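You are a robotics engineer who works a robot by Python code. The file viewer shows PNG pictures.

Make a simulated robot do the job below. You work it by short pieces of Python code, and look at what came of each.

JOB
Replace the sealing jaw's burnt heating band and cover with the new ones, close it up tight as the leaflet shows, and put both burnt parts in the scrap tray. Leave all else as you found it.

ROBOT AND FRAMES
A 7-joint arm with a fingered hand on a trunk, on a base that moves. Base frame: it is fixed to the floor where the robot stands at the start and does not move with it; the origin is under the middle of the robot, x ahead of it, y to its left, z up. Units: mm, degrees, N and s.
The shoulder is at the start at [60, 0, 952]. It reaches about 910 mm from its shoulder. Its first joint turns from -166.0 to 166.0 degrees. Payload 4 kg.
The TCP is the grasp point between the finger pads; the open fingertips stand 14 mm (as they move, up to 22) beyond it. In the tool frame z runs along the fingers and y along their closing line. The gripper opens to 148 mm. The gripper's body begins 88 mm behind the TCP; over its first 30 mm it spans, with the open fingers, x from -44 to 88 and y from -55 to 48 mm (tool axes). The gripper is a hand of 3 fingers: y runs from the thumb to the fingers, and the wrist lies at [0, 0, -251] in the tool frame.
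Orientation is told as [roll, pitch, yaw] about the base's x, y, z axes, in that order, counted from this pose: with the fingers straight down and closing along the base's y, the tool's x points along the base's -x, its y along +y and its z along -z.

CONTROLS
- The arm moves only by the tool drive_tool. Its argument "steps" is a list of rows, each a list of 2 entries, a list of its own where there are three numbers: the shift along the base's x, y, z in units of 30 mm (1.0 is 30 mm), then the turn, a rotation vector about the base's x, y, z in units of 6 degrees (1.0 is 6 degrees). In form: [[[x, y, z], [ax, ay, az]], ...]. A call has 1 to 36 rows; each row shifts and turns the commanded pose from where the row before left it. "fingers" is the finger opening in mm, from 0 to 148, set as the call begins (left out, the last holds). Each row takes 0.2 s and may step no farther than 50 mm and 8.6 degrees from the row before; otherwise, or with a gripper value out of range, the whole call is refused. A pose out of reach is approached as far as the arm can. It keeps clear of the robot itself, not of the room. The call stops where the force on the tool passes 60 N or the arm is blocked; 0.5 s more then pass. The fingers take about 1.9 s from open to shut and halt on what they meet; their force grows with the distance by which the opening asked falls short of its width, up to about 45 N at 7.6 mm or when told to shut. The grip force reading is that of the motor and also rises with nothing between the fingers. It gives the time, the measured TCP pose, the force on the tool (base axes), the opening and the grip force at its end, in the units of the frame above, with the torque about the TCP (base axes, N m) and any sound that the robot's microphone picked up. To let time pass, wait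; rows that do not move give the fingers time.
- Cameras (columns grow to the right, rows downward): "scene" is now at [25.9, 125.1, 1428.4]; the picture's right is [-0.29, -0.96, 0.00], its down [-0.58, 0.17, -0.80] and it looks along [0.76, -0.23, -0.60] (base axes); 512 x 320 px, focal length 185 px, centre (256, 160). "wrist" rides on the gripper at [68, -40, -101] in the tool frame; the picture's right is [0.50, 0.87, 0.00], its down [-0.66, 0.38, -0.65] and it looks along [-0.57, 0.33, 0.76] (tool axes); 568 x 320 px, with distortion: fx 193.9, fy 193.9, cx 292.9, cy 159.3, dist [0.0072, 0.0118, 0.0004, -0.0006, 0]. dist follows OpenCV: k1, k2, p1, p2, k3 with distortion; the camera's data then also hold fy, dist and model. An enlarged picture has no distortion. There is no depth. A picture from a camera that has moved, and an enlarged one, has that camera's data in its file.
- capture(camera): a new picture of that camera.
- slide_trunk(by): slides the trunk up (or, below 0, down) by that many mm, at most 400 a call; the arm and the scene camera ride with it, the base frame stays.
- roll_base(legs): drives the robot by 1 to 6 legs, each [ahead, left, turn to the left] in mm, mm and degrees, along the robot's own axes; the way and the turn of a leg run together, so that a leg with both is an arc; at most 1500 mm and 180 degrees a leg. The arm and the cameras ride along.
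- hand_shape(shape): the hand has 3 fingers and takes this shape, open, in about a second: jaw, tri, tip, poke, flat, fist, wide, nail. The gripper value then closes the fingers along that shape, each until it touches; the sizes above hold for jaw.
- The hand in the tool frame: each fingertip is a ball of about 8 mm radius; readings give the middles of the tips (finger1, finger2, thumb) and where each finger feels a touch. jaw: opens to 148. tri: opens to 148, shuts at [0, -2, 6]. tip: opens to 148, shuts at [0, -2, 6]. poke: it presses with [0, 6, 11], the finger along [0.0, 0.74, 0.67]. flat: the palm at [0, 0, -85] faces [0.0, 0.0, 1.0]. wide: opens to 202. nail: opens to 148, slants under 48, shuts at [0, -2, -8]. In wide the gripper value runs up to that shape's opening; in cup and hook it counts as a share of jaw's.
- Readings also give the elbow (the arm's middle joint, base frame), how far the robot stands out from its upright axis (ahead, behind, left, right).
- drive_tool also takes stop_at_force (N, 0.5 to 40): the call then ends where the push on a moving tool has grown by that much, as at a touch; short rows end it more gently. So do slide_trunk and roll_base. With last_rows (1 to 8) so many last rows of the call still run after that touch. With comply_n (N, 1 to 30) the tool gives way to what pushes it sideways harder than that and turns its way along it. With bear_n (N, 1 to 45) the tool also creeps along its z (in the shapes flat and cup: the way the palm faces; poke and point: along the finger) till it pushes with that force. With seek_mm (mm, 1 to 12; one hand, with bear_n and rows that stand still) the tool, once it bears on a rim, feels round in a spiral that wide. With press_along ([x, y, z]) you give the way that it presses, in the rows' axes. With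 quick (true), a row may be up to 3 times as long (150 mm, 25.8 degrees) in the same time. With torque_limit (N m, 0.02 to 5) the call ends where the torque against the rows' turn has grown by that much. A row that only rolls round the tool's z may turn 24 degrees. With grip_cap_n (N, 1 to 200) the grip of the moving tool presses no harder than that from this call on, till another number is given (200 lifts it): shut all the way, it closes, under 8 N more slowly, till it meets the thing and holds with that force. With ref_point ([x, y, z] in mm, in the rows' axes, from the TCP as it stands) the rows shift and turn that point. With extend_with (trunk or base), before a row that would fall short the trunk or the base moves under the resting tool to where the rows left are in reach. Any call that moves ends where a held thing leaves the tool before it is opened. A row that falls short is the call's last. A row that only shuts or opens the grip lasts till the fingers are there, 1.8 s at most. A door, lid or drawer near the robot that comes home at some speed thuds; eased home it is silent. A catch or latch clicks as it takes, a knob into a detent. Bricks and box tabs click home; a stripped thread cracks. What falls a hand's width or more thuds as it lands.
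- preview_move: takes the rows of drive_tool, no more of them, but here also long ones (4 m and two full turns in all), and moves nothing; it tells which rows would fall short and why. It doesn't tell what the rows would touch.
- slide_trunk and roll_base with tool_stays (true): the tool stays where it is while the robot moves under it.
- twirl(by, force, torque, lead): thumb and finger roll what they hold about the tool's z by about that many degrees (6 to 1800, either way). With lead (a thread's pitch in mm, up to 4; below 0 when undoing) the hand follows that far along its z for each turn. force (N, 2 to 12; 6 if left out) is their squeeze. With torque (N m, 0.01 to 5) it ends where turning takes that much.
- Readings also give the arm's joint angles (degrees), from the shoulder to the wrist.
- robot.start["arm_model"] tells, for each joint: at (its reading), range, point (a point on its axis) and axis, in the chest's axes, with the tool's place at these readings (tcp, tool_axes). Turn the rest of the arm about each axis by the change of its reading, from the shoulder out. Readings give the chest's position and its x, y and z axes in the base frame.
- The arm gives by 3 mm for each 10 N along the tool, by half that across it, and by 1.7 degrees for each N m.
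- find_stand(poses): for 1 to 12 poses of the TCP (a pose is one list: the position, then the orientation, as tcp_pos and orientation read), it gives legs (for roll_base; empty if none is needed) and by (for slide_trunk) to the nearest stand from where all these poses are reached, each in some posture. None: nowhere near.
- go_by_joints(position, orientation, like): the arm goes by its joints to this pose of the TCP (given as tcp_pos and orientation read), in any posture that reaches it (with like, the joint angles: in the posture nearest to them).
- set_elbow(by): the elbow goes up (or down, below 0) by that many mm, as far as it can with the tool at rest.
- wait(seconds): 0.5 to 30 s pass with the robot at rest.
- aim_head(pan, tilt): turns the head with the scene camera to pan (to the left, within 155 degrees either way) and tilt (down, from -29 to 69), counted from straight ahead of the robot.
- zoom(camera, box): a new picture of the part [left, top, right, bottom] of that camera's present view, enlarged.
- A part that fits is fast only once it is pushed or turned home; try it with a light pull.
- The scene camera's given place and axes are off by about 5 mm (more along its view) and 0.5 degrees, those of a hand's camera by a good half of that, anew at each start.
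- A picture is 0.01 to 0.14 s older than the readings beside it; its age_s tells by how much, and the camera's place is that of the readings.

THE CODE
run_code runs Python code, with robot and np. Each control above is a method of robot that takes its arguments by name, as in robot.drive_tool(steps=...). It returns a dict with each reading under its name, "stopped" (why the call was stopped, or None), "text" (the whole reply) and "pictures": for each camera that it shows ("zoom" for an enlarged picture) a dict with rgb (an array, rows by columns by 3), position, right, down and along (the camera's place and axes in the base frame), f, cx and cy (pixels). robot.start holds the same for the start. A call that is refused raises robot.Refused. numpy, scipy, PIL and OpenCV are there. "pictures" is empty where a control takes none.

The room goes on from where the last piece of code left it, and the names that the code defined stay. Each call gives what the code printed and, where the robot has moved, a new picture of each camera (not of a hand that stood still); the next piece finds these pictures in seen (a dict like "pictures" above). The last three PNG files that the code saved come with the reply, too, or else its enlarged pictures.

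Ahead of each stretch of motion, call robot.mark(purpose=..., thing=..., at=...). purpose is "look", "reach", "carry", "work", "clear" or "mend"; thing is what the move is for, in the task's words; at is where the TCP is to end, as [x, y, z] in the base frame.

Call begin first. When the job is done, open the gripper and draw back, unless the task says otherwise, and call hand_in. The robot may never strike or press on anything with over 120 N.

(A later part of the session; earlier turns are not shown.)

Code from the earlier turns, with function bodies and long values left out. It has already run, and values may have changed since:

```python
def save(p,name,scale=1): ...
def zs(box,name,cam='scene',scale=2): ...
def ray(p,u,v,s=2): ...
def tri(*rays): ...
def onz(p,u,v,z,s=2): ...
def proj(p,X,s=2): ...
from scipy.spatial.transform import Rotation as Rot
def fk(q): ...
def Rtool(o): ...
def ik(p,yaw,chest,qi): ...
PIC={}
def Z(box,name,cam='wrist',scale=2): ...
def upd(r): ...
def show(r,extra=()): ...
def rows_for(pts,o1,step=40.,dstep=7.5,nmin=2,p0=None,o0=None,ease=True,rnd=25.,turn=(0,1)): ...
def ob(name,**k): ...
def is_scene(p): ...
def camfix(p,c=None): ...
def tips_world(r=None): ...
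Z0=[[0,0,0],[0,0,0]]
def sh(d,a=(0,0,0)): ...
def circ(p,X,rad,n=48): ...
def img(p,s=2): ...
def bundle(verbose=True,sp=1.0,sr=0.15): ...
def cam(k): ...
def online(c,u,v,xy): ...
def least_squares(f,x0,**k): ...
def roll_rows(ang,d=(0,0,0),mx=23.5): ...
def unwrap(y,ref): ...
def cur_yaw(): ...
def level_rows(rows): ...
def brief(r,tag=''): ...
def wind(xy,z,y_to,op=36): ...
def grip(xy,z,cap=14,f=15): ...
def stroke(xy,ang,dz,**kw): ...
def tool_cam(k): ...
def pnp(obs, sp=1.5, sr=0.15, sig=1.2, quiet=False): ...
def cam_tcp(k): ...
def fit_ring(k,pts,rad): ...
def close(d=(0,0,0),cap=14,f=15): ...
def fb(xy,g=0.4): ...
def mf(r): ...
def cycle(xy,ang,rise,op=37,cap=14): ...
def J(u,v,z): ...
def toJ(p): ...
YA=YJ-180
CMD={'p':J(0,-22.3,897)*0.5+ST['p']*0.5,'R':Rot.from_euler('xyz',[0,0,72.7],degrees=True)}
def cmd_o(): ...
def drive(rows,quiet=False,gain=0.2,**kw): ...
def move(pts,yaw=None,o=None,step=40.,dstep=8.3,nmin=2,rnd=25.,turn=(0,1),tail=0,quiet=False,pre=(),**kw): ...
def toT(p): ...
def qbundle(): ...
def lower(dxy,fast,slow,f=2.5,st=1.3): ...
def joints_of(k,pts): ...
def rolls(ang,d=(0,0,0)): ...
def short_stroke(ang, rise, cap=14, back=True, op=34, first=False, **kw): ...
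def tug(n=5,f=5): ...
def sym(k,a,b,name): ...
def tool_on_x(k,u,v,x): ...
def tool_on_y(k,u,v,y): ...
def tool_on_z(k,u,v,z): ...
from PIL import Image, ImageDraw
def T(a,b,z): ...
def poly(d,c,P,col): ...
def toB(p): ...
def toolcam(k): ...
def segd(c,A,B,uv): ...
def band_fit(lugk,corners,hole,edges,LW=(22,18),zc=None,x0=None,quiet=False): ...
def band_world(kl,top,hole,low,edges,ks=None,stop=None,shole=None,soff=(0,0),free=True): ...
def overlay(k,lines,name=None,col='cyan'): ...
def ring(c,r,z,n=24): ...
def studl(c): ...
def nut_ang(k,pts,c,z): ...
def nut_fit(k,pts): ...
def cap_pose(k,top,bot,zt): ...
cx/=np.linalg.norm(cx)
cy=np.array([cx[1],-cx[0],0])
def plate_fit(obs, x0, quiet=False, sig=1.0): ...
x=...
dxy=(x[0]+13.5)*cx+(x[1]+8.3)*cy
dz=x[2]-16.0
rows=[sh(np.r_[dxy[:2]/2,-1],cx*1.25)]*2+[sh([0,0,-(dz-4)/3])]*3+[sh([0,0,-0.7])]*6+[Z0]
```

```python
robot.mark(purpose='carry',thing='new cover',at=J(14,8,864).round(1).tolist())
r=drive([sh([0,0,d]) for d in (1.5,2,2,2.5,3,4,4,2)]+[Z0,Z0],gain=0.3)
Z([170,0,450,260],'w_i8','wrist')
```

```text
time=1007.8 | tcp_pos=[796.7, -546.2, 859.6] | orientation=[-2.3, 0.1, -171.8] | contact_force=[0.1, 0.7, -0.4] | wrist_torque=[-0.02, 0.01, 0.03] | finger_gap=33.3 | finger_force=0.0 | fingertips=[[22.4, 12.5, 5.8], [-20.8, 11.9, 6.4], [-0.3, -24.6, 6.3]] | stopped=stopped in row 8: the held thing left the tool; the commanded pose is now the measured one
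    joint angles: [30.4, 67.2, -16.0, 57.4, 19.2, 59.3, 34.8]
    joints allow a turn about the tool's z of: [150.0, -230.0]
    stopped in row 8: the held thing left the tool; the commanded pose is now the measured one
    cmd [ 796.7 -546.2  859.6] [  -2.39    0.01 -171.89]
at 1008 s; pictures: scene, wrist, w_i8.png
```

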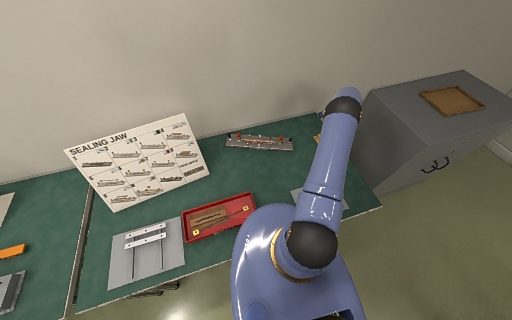

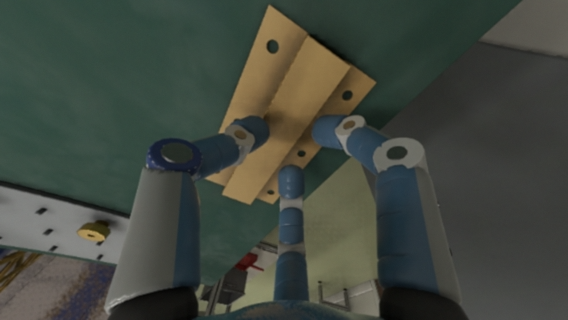

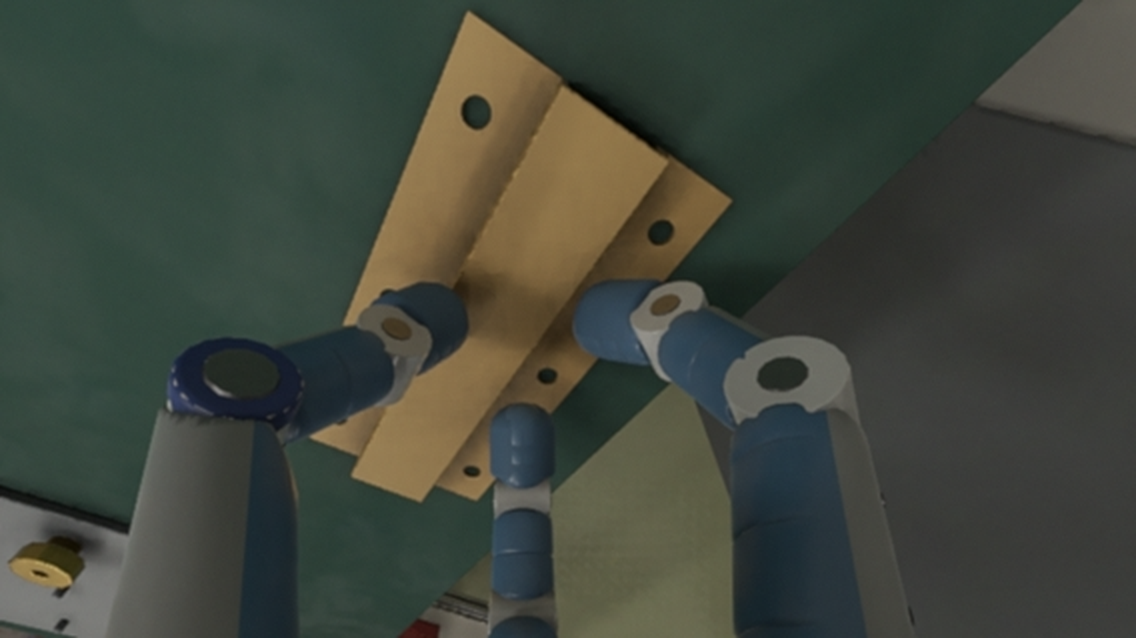

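```python
x=plate_fit([('w_i8',(476,112),(58,-28.2,0)),('w_i8',(660,232),(58,28.2,0)),('w_i8',(546,376),(0,28.2,0)),('w_i8',(471,471),(-58,28.2,0)),('w_i8',(469,11),(74,-37,0)),('w_i8',(732,201),(74,37,0))],[-14,-7.5,20,0,0,0])
robot.mark(purpose='mend',thing='new cover',at=[795,-545.4,846])
tp,te=cam_tcp('w_i8'); cw=tp+Rtool(te)@x[:3]; print(tp,cw)
goal=cw+12*cx+8.8*cy; dxy=(goal-tp)[:2]; dz=tp[2]-cw[2]-16.3; print(dxy,dz)
rows=[sh(np.r_[dxy/2,-1])]*2+[sh([0,0,-(dz-4)/3])]*3+[sh([0,0,-0.7])]*3+[Z0]
r=drive(rows,fingers=48,stop_at_force=2.5)
r=drive([Z0]*4,fingers=35,grip_cap_n=4.5,gain=0)
r=drive([sh([0,0,-1])]*5+[Z0],gain=0)
r=drive([sh([0,0,-0.6])]*3+[Z0,Z0,Z0],fingers=28,grip_cap_n=10,gain=0)
Z([220,80,380,210],'w_i9b','wrist')
```

```text
pos [-14.14 -10.88  28.75] rot [-2.38  0.68  0.8 ] res [-2.1 -0.9  1.7  2.1  0.7  0.5 -0.1 -0.6  1.4  0.4 -1.4 -1.5]
[ 796.49 -546.09  858.77] [ 780.84 -536.15  830.47]
[-2.54  2.88] 12.000303328118843
time=1009.9 | tcp_pos=[793.2, -544.3, 849.0] | orientation=[-2.3, 0.1, -171.8] | contact_force=[0.4, 0.9, -0.6] | wrist_torque=[0.02, 0.02, 0.0] | finger_gap=46.8 | finger_force=0.1 | fingertips=[[27.7, 15.8, 5.8], [-27.8, 15.7, 5.6], [0.1, -32.6, 6.1]] | stopped=None
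    joint angles: [30.4, 67.7, -15.8, 58.2, 19.3, 57.9, 34.6]
    joints allow a turn about the tool's z of: [150.0, -230.0]
    cmd [ 793.97 -543.51  847.8 ] [  -2.38    0.03 -171.88]
time=1011.2 | tcp_pos=[794.5, -543.1, 850.5] | orientation=[-2.3, 0.1, -171.8] | contact_force=[-0.1, -0.6, 1.8] | wrist_torque=[0.05, 0.0, -0.02] | finger_gap=37.6 | finger_force=4.9 | fingertips=[[19.2, 13.0, 4.1], [-20.1, 13.8, 5.5], [-0.7, -27.5, 5.7]] | stopped=None
    mean force: [0.0, 0.36, 0.57]
    touch: [[19.4, 7.8, 6.7], [-20.5, 7.8, 7.1], [-0.3, -22.1, 8.4]]
    joint angles: [30.4, 67.7, -15.8, 58.3, 19.3, 58.0, 34.6]
    joints allow a turn about the tool's z of: [150.0, -230.0]
    cmd [ 793.97 -543.51  847.8 ] [  -2.38    0.03 -171.88]
time=1012.5 | tcp_pos=[793.6, -542.6, 846.6] | orientation=[-2.3, 0.1, -171.8] | contact_force=[-0.5, 0.3, 3.9] | wrist_torque=[0.02, -0.03, 0.0] | finger_gap=37.6 | finger_force=4.3 | fingertips=[[17.6, 14.1, 4.2], [-19.4, 14.2, 3.7], [-0.7, -27.5, 5.7]] | stopped=None
    touch: [[18.2, 8.1, 3.9], [-18.8, 6.7, 4.5], [-0.6, -20.9, 6.5]]
    joint angles: [30.4, 68.0, -15.7, 58.3, 19.4, 57.6, 34.6]
    joints allow a turn about the tool's z of: [150.0, -240.0]
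    cmd [ 793.97 -543.51  842.8 ] [  -2.38    0.03 -171.88]
time=1013.9 | tcp_pos=[793.1, -543.0, 845.2] | orientation=[-2.3, 0.3, -172.0] | contact_force=[2.3, -1.5, 7.0] | wrist_torque=[0.09, 0.02, -0.01] | finger_gap=36.3 | finger_force=9.4 | fingertips=[[15.7, 14.4, 3.4], [-15.6, 12.0, 3.6], [-0.2, -26.0, 5.7]] | stopped=None
    mean force: [1.19, -1.06, 6.76]
    touch: [[15.8, 7.8, 4.3], [-16.2, 7.8, 4.0], [0.4, -22.4, 6.5]]
    joint angles: [30.4, 68.0, -15.6, 58.4, 19.4, 57.4, 34.5]
    joints allow a turn about the tool's z of: [150.0, -240.0]
    cmd [ 793.97 -543.51  841.  ] [  -2.38    0.03 -171.88]
at 1014 s; pictures: scene, wrist, w_i9b.png
```

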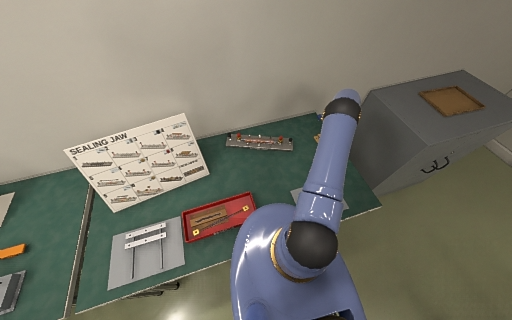

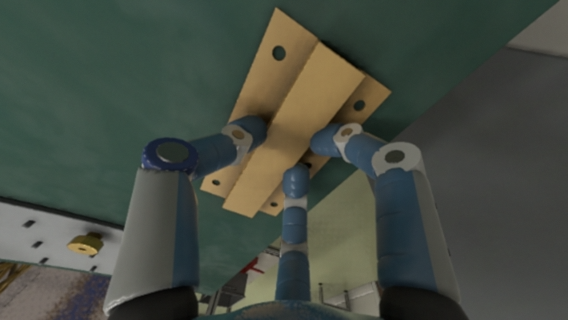

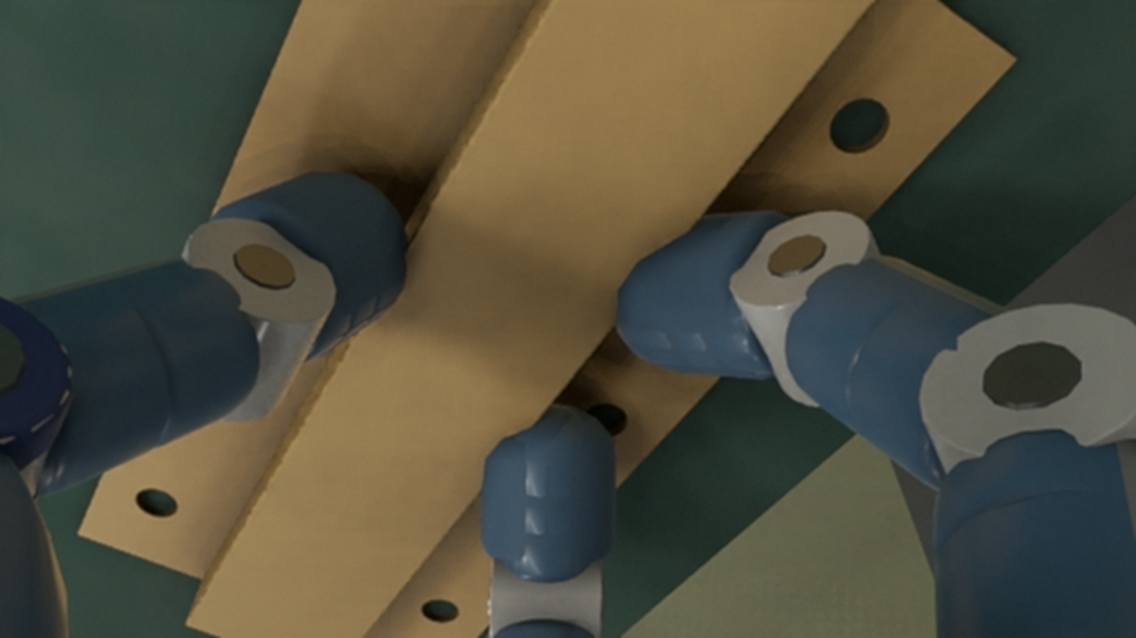

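```python
r=drive([sh([0,0,-1])]*4+[Z0,Z0,Z0],gain=0,stop_at_force=12)
Z([170,0,450,260],'w_i10','wrist')
x=plate_fit([('w_i9b',(859,125),(58,28.2,0)),('w_i9b',(440,610),(-58,28.2,0)),('w_i9b',(156,502),(-58,-28.2,0)),('w_i9b',(1017,60),(74,37,0)),('w_i9b',(79,534),(-74,-37,0))],[-14,-7.5,20,0,0,0])
```

```text
time=1015.5 | tcp_pos=[793.5, -542.7, 845.4] | orientation=[-2.5, 0.3, -172.1] | contact_force=[-0.4, -2.3, 17.2] | wrist_torque=[0.23, 0.09, -0.01] | finger_gap=36.0 | finger_force=9.6 | fingertips=[[15.8, 13.3, 4.3], [-17.1, 12.8, 3.7], [0.8, -27.0, 6.2]] | stopped=None
    mean force: [0.3, -2.15, 16.46]
    touch: [[16.1, 8.0, 3.8], [-15.6, 8.9, 6.7], [0.4, -24.3, 8.9]]
    joint angles: [30.6, 68.5, -15.6, 57.6, 19.4, 57.9, 34.6]
    joints allow a turn about the tool's z of: [150.0, -240.0]
    cmd [ 793.97 -543.51  837.  ] [  -2.38    0.03 -171.88]
pos [-12.26  -6.85  14.36] rot [-2.22  0.33  0.86] res [ 3.1  4.  -0.5 -0.  -2.6 -0.7 -2.3 -3.4  2.2  0.2]
at 1016 s; pictures: scene, wrist, w_i10.png
```

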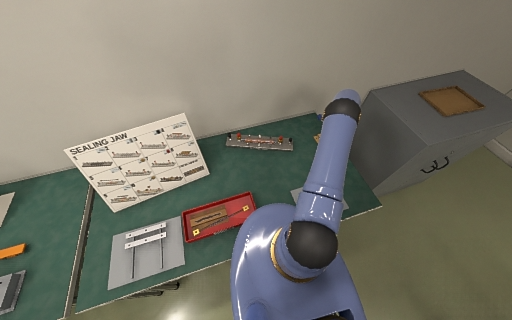

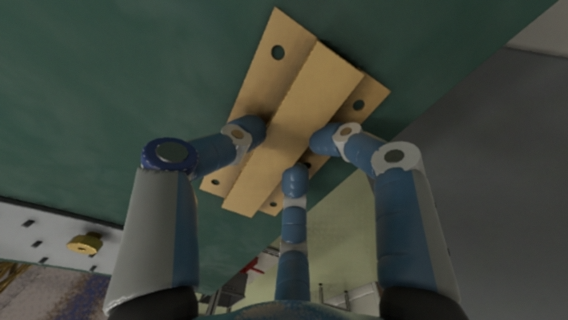

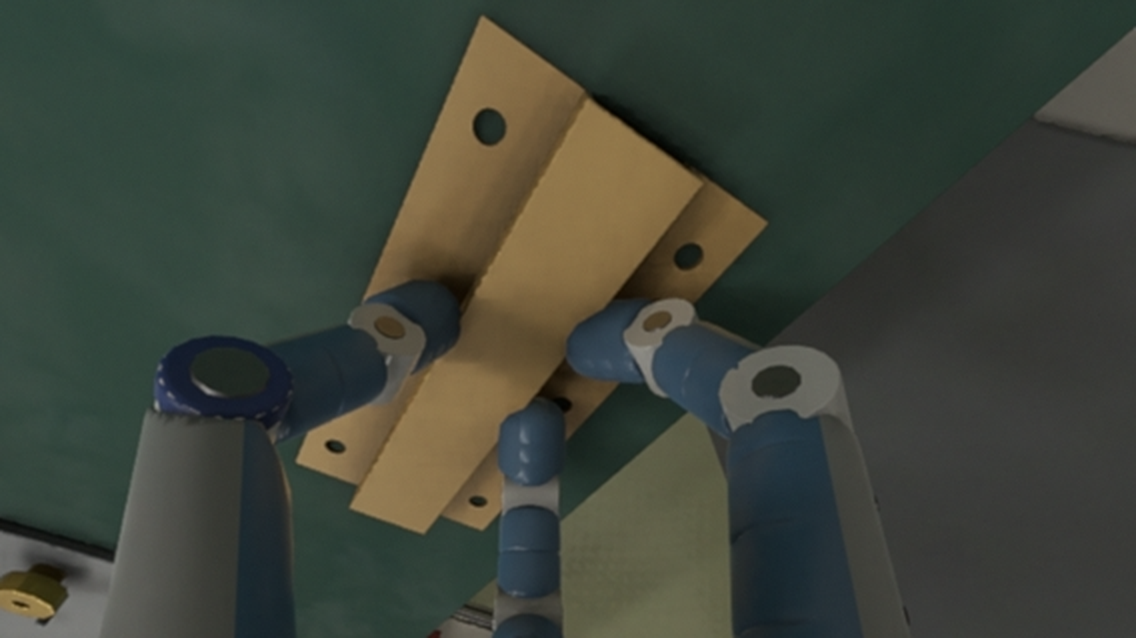

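```python
robot.mark(purpose='carry',thing='new cover',at=J(12,7,864).round(1).tolist())
r=drive([sh([0,0,d]) for d in (2.5,3,2.5,2,1.5,1.5)]+[Z0,Z0,Z0],gain=0)
Z([170,0,450,260],'w_i11','wrist')
```

```text
time=1017.4 | tcp_pos=[793.9, -541.8, 851.7] | orientation=[-2.3, 0.1, -171.9] | contact_force=[0.7, 0.3, -0.4] | wrist_torque=[0.03, -0.02, 0.0] | finger_gap=34.4 | finger_force=9.8 | fingertips=[[13.4, 13.2, 1.9], [-13.5, 11.3, 2.7], [0.8, -27.0, 6.2]] | stopped=None
    mean force: [-0.14, -0.02, -0.57]
    touch: [[13.9, 6.7, 4.4], [-13.6, 7.1, 3.9], [-0.2, -22.2, 5.6]]
    joint angles: [30.3, 67.3, -15.8, 58.7, 19.3, 57.9, 34.6]
    joints allow a turn about the tool's z of: [150.0, -240.0]
    cmd [ 793.97 -543.51  850.  ] [  -2.38    0.03 -171.88]
at 1017 s; pictures: scene, wrist, w_i11.png
```

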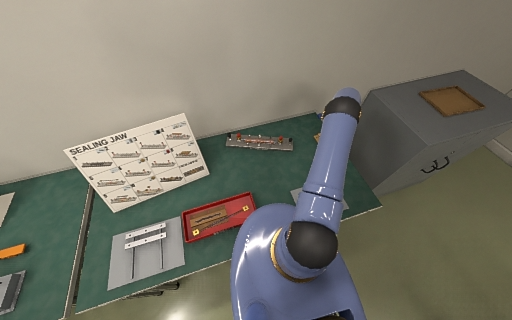

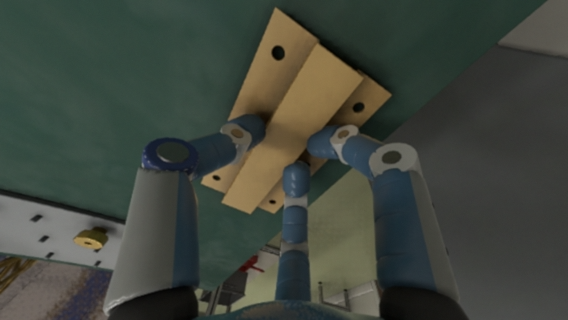

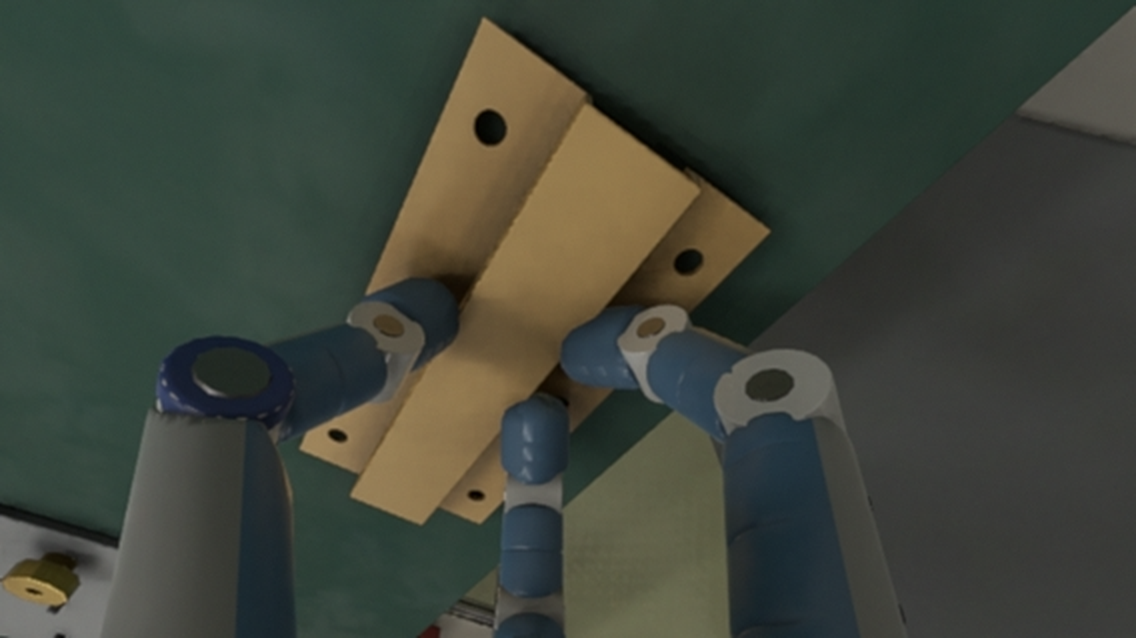

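```python
def cov_fit(k,h,cn):
    M=[(58,-28.2,0),(58,28.2,0),(-58,28.2,0),(-58,-28.2,0)]; N=[(74,-37,0),(74,37,0),(-74,37,0),(-74,-37,0)]
    return plate_fit([(k,uv,P) for uv,P in zip(list(h)+list(cn),M+N) if uv is not None],[-14,-7.5,16,0,0,0])
x10=cov_fit('w_i10',[(489,126),(688,256),(478,502),(335,446)],[(482,15),(768,222),(483,530),(296,461)])
x11=cov_fit('w_i11',[(490,127),(688,261),(476,495),(338,435)],[(484,16),(771,231),(480,524),(300,449)])
tp,te=cam_tcp('w_i11'); R=Rtool(te); Rm=Rot.from_rotvec(np.radians(x11[3:])).as_matrix()
print([ (tp+R@(x11[:3]+Rm@np.array(P,float)))[2].round(1) for P in [(74,-37,0),(74,37,0),(-74,37,0),(-74,-37,0)]])
```

```text
pos [-12.19  -7.43  14.18] rot [-3.05  0.24  0.58] res [-2.7 -0.8  2.1  1.4  0.4 -0.2 -0.7 -0.3  1.7  0.7 -0.7 -1.5 -3.  -0.4  2.3  1.2]
pos [-12.49  -7.68  15.65] rot [-5.03  2.54  1.12] res [-2.7 -0.9  2.5  2.3  0.5  0.8 -1.3 -0.   1.7  0.9 -1.  -2.3 -2.1 -1.1  2.   0.3]
[np.float64(837.1), np.float64(840.5), np.float64(833.7), np.float64(830.3)]
at 1017 s; pictures: none, as the robot has not moved
```

```python
x39=cov_fit('w39_a',[(438,133),(661,267),(444,535),(289,482)],[(429,13),(746,228),None,None])
Image.fromarray(PIC['w40_a']['rgb']).resize((1136,638)).save('old40.png')
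for uv,xx in [((309,549),x39[0]-74),((386,571),x39[0]-74)]: print(tool_on_x('w39_a',*uv,xx))
for uv,xx in [((349,508),x10[0]-74),((425,533),x10[0]-74)]: print(tool_on_x('w_i10',*uv,xx))
Z([240,110,340,200],'w_i11b','wrist')
```

```text
pos [-12.63  -9.04  15.8 ] rot [-1.03  1.   -0.7 ] res [-0.9 -0.1  1.8  1.7  0.9  0.2 -1.  -0.8  0.5  0.4 -1.1 -1.5]
[-86.63 -22.01   6.01]
[-86.63   5.42   6.4 ]
[-86.19 -23.32   4.8 ]
[-86.19   5.98   3.81]
at 1017 s; pictures: old40.png, w_i11b.png
```

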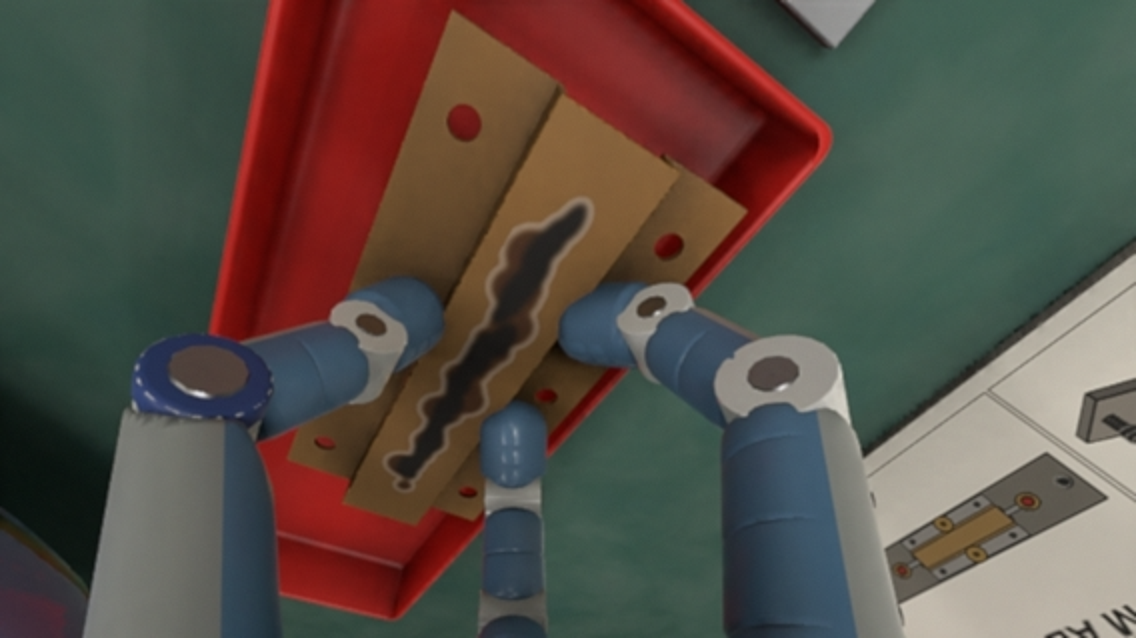

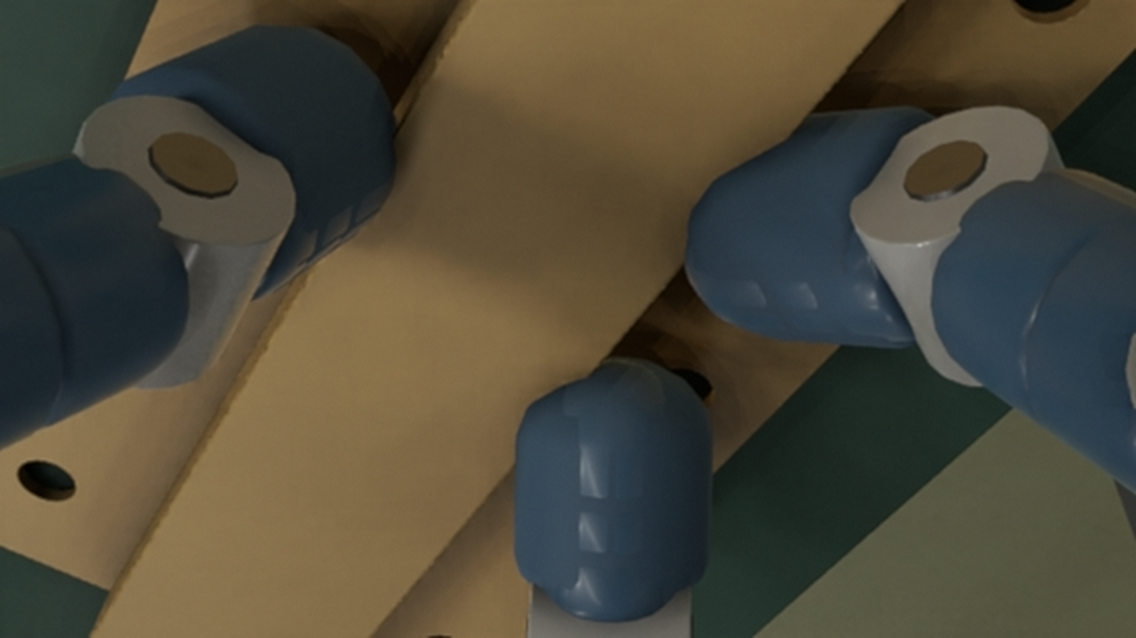

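```python
r=drive([sh([0,0,d]) for d in (1.5,2,1.5)]+[Z0,Z0],gain=0.2)
Z([170,0,450,260],'w_i12','wrist')
if not r['stopped']:
    r=upd(robot.wait(seconds=2)); show(r)
    Z([170,0,450,260],'w_i13','wrist')
```

```text
time=1018.5 | tcp_pos=[793.6, -541.3, 857.2] | orientation=[-2.3, 0.0, -171.9] | contact_force=[0.4, -0.6, -0.2] | wrist_torque=[-0.01, -0.02, 0.02] | finger_gap=33.9 | finger_force=9.6 | fingertips=[[12.2, 13.1, 3.2], [-13.3, 11.7, 2.1], [0.8, -27.0, 6.2]] | stopped=None
    mean force: [-0.26, 0.43, -0.33]
    touch: [[13.0, 6.1, 2.6], [-12.2, 6.8, 8.8], [-0.6, -22.0, 6.7]]
    joint angles: [30.2, 66.8, -15.9, 58.9, 19.2, 58.3, 34.7]
    joints allow a turn about the tool's z of: [150.0, -240.0]
    cmd [ 793.89 -543.07  855.44] [  -2.36    0.02 -171.88]
time=1020.5 | tcp_pos=[793.6, -541.4, 857.1] | orientation=[-2.3, 0.1, -171.9] | contact_force=[-0.3, 0.4, -0.6] | wrist_torque=[0.0, 0.02, 0.0] | finger_gap=33.9 | finger_force=9.9 | fingertips=[[12.2, 13.1, 3.2], [-13.3, 11.7, 2.1], [0.8, -27.0, 6.2]] | stopped=None
    mean force: [-0.09, -0.06, -0.3]
    touch: [[12.9, 7.3, 3.3], [-11.8, 7.5, 7.8], [0.0, -22.2, 5.9]]
    joint angles: [30.2, 66.8, -15.8, 58.9, 19.2, 58.3, 34.7]
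at 1021 s; pictures: scene, wrist, w_i12.png, w_i13.png
```

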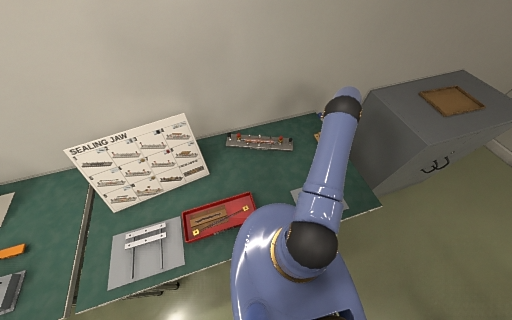

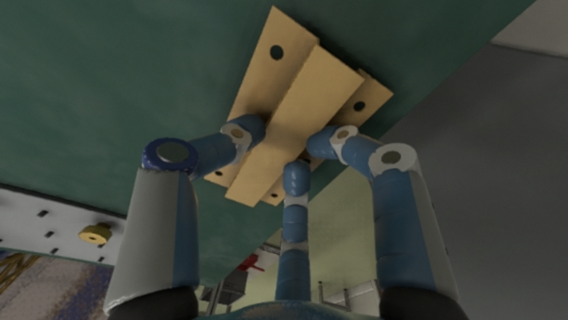

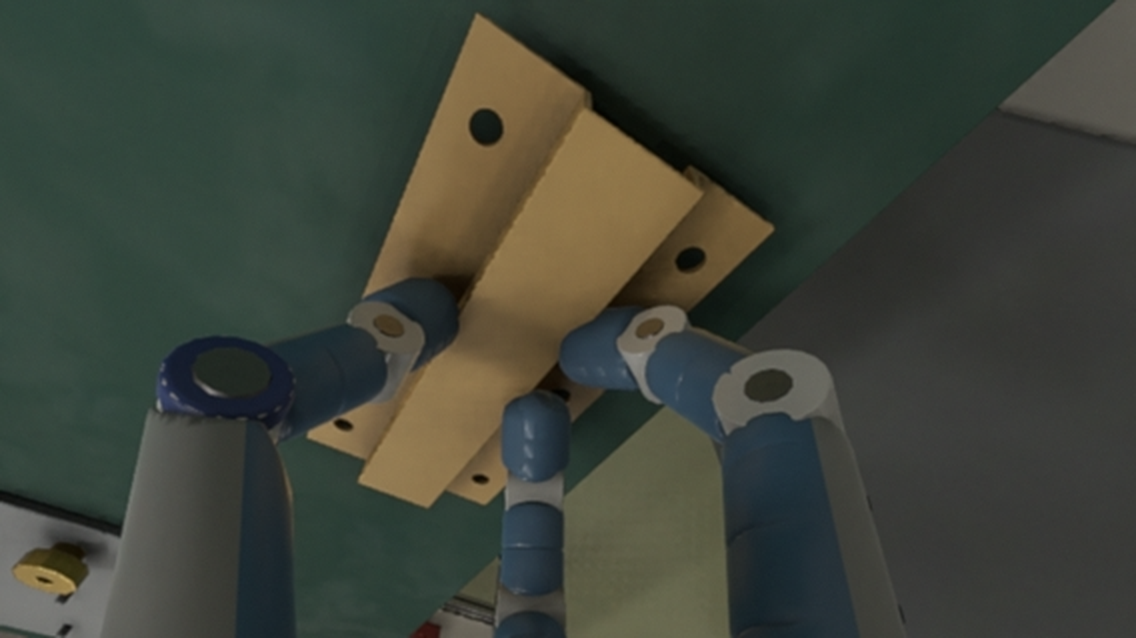

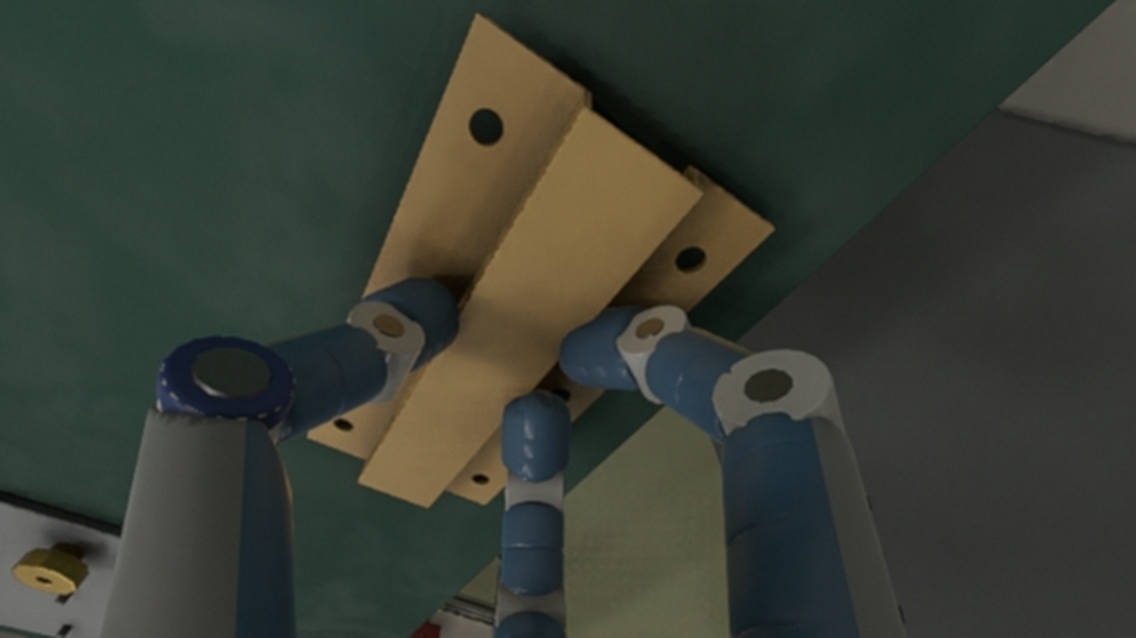

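```python
x13=cov_fit('w_i13',[(485,126),(690,259),(480,479),(343,424)],[(477,13),(775,229),(485,505),(306,436)])
def corners_z(k,x):
    tp,te=cam_tcp(k); R=Rtool(te); Rm=Rot.from_rotvec(np.radians(x[3:])).as_matrix()
    print(tp,[ float((tp+R@(x[:3]+Rm@np.array(P,float)))[2].round(1)) for P in [(74,-37,0),(74,37,0),(-74,37,0),(-74,-37,0)]])
corners_z('w_i13',x13); corners_z('w_i10',x10)
```

```text
pos [-11.48  -8.01  17.3 ] rot [-2.77  6.73  0.58] res [-2.2 -0.4  2.   2.3  0.4  0.5 -1.1 -0.2  1.5  0.  -1.1 -1.9 -2.6 -1.1  2.7  1. ]
[ 793.69 -544.28  856.33] [847.9, 848.4, 830.8, 830.3]
[ 794.02 -543.77  845.96] [832.3, 833.1, 831.8, 831.0]
at 1021 s; pictures: none, as the robot has not moved
```

```python
robot.mark(purpose='mend',thing='new cover',at=[782.5,-544.8,846])
r=drive([sh([0,0,-2.7])]*3+[Z0],gain=0,stop_at_force=3)
r=drive([Z0,Z0,sh([0,0,1.5])]+[sh(np.r_[-cx[:2]*w,0]) for w in (3,5,3)]+[Z0],fingers=50,gain=0.2)
Z([170,0,450,260],'w_i14','wrist')
```

```text
time=1021.8 | tcp_pos=[793.8, -541.8, 852.0] | orientation=[-2.2, 0.1, -171.9] | contact_force=[0.0, 0.2, 0.8] | wrist_torque=[-0.03, 0.02, -0.03] | finger_gap=33.7 | finger_force=9.9 | fingertips=[[11.7, 11.9, 2.6], [-13.3, 11.7, 2.1], [0.8, -27.0, 6.2]] | stopped=stopped in row 4: the force on the tool changed by as much as was asked; the commanded pose now lies on the row's line, as far along as the tool got
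    touch: [[11.6, 7.0, 9.9], [-13.1, 7.0, 10.1], [0.1, -22.4, 7.5]]
    joint angles: [30.3, 67.1, -15.8, 58.9, 19.2, 57.9, 34.6]
    joints allow a turn about the tool's z of: [150.0, -240.0]
    stopped in row 4: the force on the tool changed by as much as was asked; the commanded pose now lies on the row's line, as far along as the tool got
    cmd [ 793.8 -541.8  852. ] [  -2.36    0.02 -171.88]
time=1024.1 | tcp_pos=[782.7, -544.1, 855.4] | orientation=[-2.3, 0.1, -171.9] | contact_force=[-1.1, 0.0, -0.5] | wrist_torque=[0.0, -0.01, -0.02] | finger_gap=51.0 | finger_force=0.0 | fingertips=[[27.9, 15.7, 5.6], [-28.4, 15.9, 5.8], [0.8, -33.2, 6.1]] | stopped=None
    joint angles: [30.7, 65.2, -15.7, 62.4, 19.2, 56.4, 33.3]
    joints allow a turn about the tool's z of: [150.0, -240.0]
    cmd [ 782.86 -543.47  853.88] [  -2.35    0.04 -171.88]
at 1024 s; pictures: scene, wrist, w_i14.png
```

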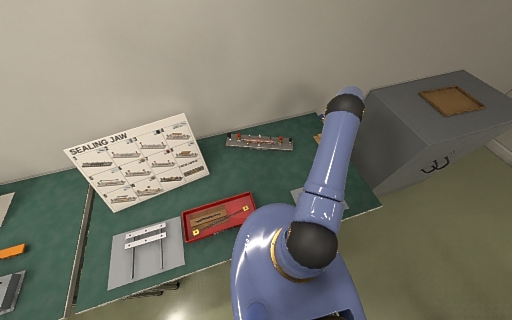

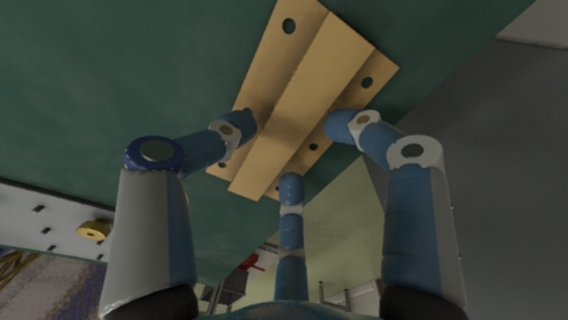

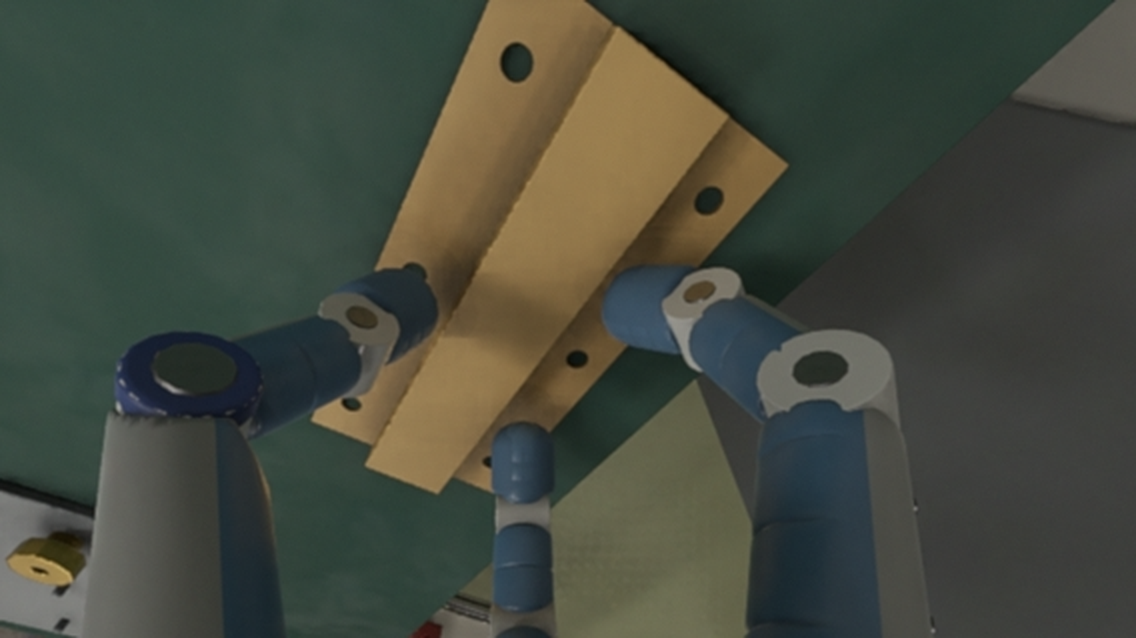

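```python
x=plate_fit([('w_i14',(516,62),(58,-28.2,0)),('w_i14',(709,200),(58,28.2,0)),('w_i14',(577,358),(0,28.2,0)),('w_i14',(351,404),(-58,-28.2,0)),('w_i14',(789,165),(74,37,0)),('w_i14',(311,420),(-74,-37,0))],[0,-7.5,24,0,0,0])
tp,te=cam_tcp('w_i14'); cw=tp+Rtool(te)@x[:3]; print(tp,cw)
goal=cw+0.5*cx+8.8*cy; dxy=(goal-tp)[:2]; dz=tp[2]-cw[2]-16.0; print(dxy,dz)
rows=[sh(np.r_[dxy,-1],[0,0,-x[5]*0.7])]+[sh([0,0,-(dz-3)/2])]*2+[sh([0,0,-0.7])]*3+[Z0]
r=drive(rows,stop_at_force=2.5)
r=drive([Z0]*4,fingers=35,grip_cap_n=4.5,gain=0)
r=drive([sh([0,0,-1.2])]*4,gain=0)
r=drive([sh([0,0,-0.9])]*4+[Z0,Z0,Z0],fingers=29,grip_cap_n=10,gain=0,stop_at_force=14)
r=drive([Z0,Z0,Z0],grip_cap_n=7,gain=0)
Z([170,0,450,260],'w_i15','wrist')
```

```text
pos [-0.64 -7.7  24.92] rot [-0.39  1.09  1.31] res [-0.1  0.   1.8  2.   0.1  0.1 -1.7 -1.2 -1.4 -1.7  1.2  0.7]
[ 782.5  -544.69  856.99] [ 780.71 -536.14  832.4 ]
[-0.09 -0.1 ] 8.588067218110723
time=1025.7 | tcp_pos=[782.1, -544.0, 848.5] | orientation=[-2.3, 0.1, -172.8] | contact_force=[1.1, 0.1, 0.0] | wrist_torque=[0.0, -0.03, 0.0] | finger_gap=51.0 | finger_force=0.1 | fingertips=[[27.9, 15.7, 5.6], [-28.4, 15.9, 5.8], [0.8, -33.2, 6.1]] | stopped=None
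    touch: [[25.9, 19.9, 14.1], -, -]
    joint angles: [30.8, 66.2, -15.7, 62.0, 19.5, 55.9, 34.1]
    joints allow a turn about the tool's z of: [150.0, -240.0]
    cmd [ 782.64 -543.66  845.85] [  -2.34    0.05 -172.8 ]
time=1027.3 | tcp_pos=[782.1, -543.9, 848.5] | orientation=[-2.3, 0.1, -172.8] | contact_force=[-0.8, 0.0, 0.1] | wrist_torque=[-0.01, 0.0, 0.0] | finger_gap=37.9 | finger_force=4.4 | fingertips=[[18.7, 13.6, 5.3], [-19.1, 12.6, 4.8], [-0.5, -28.2, 6.3]] | stopped=None
    mean force: [-0.17, 0.22, 0.28]
    touch: [[19.2, 6.4, 5.0], [-19.1, 6.5, 5.2], [-0.5, -22.2, 6.2]]
    joint angles: [30.8, 66.2, -15.7, 61.9, 19.5, 55.9, 34.1]
    joints allow a turn about the tool's z of: [150.0, -240.0]
    cmd [ 782.64 -543.66  845.85] [  -2.34    0.05 -172.8 ]
time=1028.2 | tcp_pos=[783.3, -544.2, 846.2] | orientation=[-2.2, 0.2, -172.8] | contact_force=[-0.2, -0.9, 6.9] | wrist_torque=[-0.06, 0.0, 0.04] | finger_gap=38.3 | finger_force=4.7 | fingertips=[[18.2, 13.0, 3.9], [-18.1, 12.9, 4.0], [-0.5, -28.2, 6.3]] | stopped=None
    touch: [[16.4, 10.7, 9.1], [-17.5, 10.2, 7.6], [0.2, -22.5, 6.0]]
    joint angles: [30.8, 66.5, -15.7, 61.8, 19.6, 55.6, 34.2]
    joints allow a turn about the tool's z of: [150.0, -240.0]
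    cmd [ 782.64 -543.66  841.05] [  -2.34    0.05 -172.8 ]
time=1029.8 | tcp_pos=[782.1, -542.9, 844.5] | orientation=[-2.7, 0.2, -172.8] | contact_force=[1.2, -0.2, 13.3] | wrist_torque=[0.32, 0.04, 0.02] | finger_gap=37.8 | finger_force=10.1 | fingertips=[[14.7, 12.6, 2.2], [-15.3, 12.4, 3.5], [-0.7, -27.1, 4.3]] | stopped=None
    mean force: [-0.44, 0.11, 13.81]
    touch: [[13.8, 8.1, 4.5], [-14.6, 6.7, 4.1], [-0.6, -25.8, 9.7]]
    joint angles: [31.1, 67.0, -15.5, 61.0, 19.7, 56.3, 34.0]
    joints allow a turn about the tool's z of: [150.0, -240.0]
    cmd [ 782.64 -543.66  837.45] [  -2.34    0.05 -172.8 ]
time=1030.8 | tcp_pos=[782.1, -543.1, 844.8] | orientation=[-2.6, 0.2, -172.8] | contact_force=[0.6, 0.0, 15.5] | wrist_torque=[0.25, 0.01, 0.01] | finger_gap=37.2 | finger_force=6.9 | fingertips=[[14.4, 12.5, 3.8], [-15.3, 12.4, 3.5], [-0.7, -27.1, 4.3]] | stopped=None
    mean force: [-0.04, -0.66, 13.67]
    touch: [[14.0, 7.9, 5.5], [-14.0, 8.6, 5.9], [-0.4, -26.1, 9.0]]
    joint angles: [31.0, 66.9, -15.5, 61.1, 19.7, 56.1, 34.0]
    joints allow a turn about the tool's z of: [150.0, -240.0]
    cmd [ 782.64 -543.66  837.45] [  -2.34    0.05 -172.8 ]
at 1031 s; pictures: scene, wrist, w_i15.png
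```

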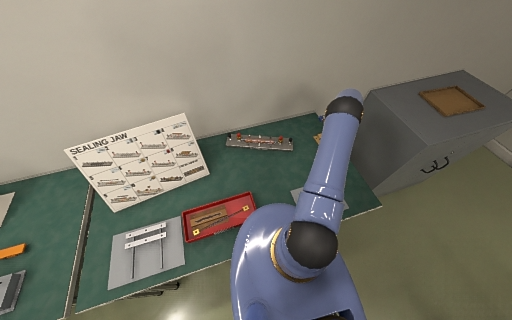

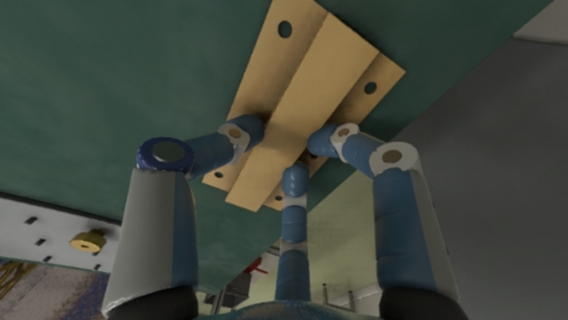

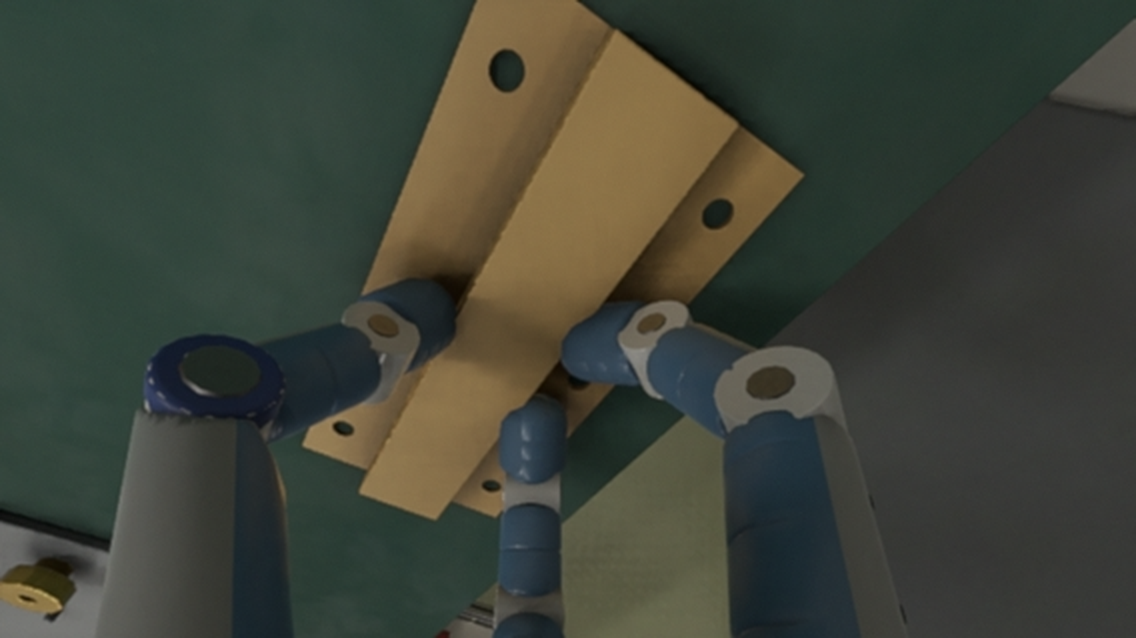

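```python
robot.mark(purpose='carry',thing='new cover',at=J(0,8,882).round(1).tolist())
r=drive([sh([0,0,d]) for d in (2.5,3,2.5,2.5,3,3,1.5)]+[Z0,Z0],gain=0.2)
Z([170,0,450,260],'w_i16','wrist')
```

```text
time=1032.8 | tcp_pos=[783.2, -541.5, 857.2] | orientation=[-2.3, 0.0, -172.8] | contact_force=[0.7, 0.0, -0.3] | wrist_torque=[0.0, 0.01, -0.02] | finger_gap=35.6 | finger_force=6.8 | fingertips=[[14.4, 12.5, 3.8], [-15.4, 11.6, 3.1], [-0.3, -28.8, 5.9]] | stopped=None
    mean force: [-0.16, 0.01, -0.37]
    touch: [[14.7, 7.7, 4.9], [-15.5, 6.2, 3.7], [0.1, -22.5, 6.2]]
    joint angles: [30.5, 65.1, -15.8, 62.6, 19.4, 56.4, 34.3]
    joints allow a turn about the tool's z of: [150.0, -240.0]
    cmd [ 782.75 -543.22  855.8 ] [  -2.33    0.04 -172.8 ]
at 1033 s; pictures: scene, wrist, w_i16.png
```

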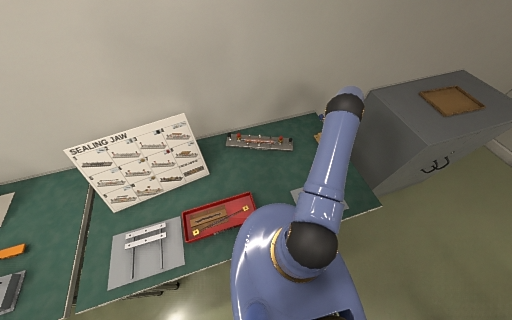

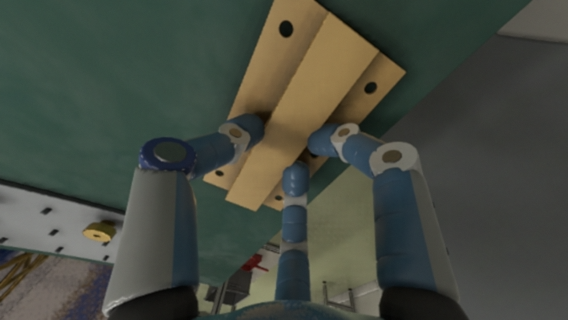

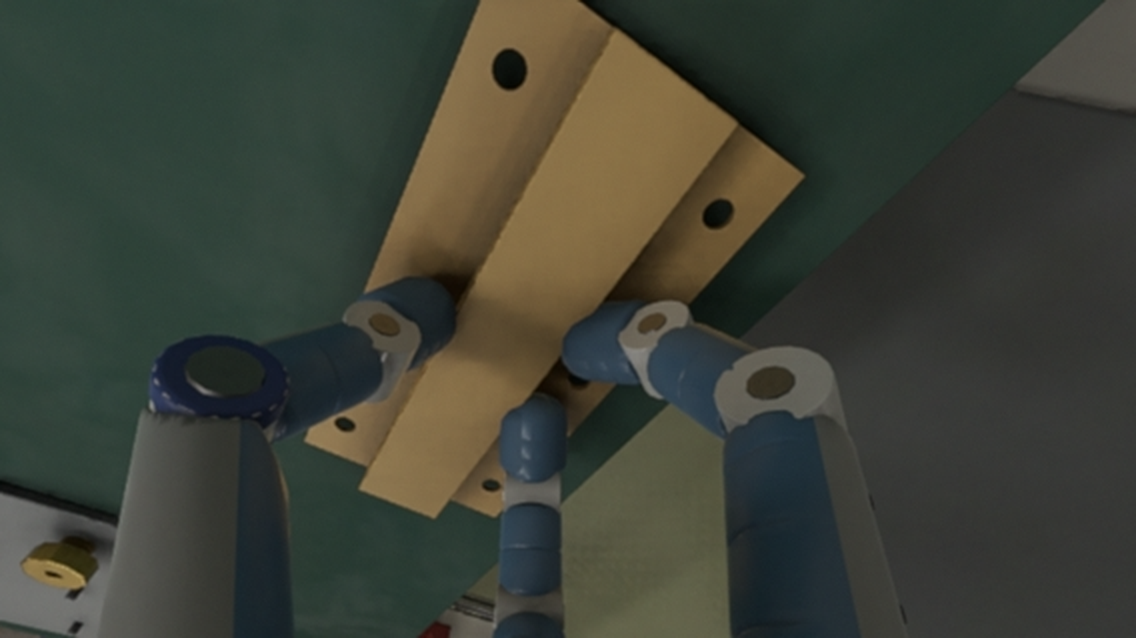

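```python
x16=plate_fit([('w_i16',(509,68),(58,-28.2,0)),('w_i16',(718,213),(58,28.2,0)),('w_i16',(491,485),(-58,28.2,0)),('w_i16',(345,424),(-58,-28.2,0)),('w_i16',(805,176),(74,37,0)),('w_i16',(303,441),(-74,-37,0))],[0,-7.5,15,0,0,0])
corners_z('w_i16',x16)
roll=np.clip(x16[3],-5,0); yaw=YA+x16[5]
Rt=Rtool([roll,0,yaw]); tgt=J(0,0,877)-Rt@x16[:3]; print(toJ(tgt),roll,yaw)
pts=[[778,-535,882],[700,-370,885],[712,-215,888],J(0,-70,tgt[2]+3),tgt+[0,0,2],tgt]
rows=rows_for(pts,[roll,0,yaw],step=26,dstep=4,p0=CMD['p'],o0=cmd_o(),rnd=60,turn=(0.05,0.72))
print(len(rows),max(np.linalg.norm(d)*30 for d,a in rows))
r=drive(rows,gain=0.1)
Z([170,0,450,260],'w_i17','wrist'); Z([225,120,285,158],'s_i17','scene')
```

```text
pos [-1.07 -7.98 15.18] rot [-3.82 -0.08  0.53] res [ 0.1 -0.   2.   2.5 -0.6 -0.1 -2.4 -0.5 -1.5 -2.1  2.2  0.4]
[ 782.85 -544.2   856.77] [840.9, 842.9, 842.9, 840.9]
[  1.16   8.96 891.61] -3.8184361119259767 -106.70796011688113
28 20.686762268558535
time=1038.7 | tcp_pos=[873.2, -192.2, 891.6] | orientation=[-3.9, 0.0, -106.7] | contact_force=[0.8, 0.0, -1.2] | wrist_torque=[0.0, 0.03, 0.0] | finger_gap=36.0 | finger_force=7.4 | fingertips=[[14.6, 12.3, 2.6], [-14.1, 12.4, 2.9], [-0.3, -28.8, 5.9]] | stopped=None
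    touch: [[15.0, 6.5, 5.0], [-14.1, 6.4, 3.9], [0.9, -22.8, 6.1]]
    joint angles: [0.7, 56.3, -1.8, 71.7, 3.0, 55.7, 13.3]
    joints allow a turn about the tool's z of: [180.0, -220.0]
    cmd [ 873.84 -192.26  891.61] [  -3.83   -0.   -106.71]
at 1039 s; pictures: scene, wrist, w_i17.png, s_i17.png
```

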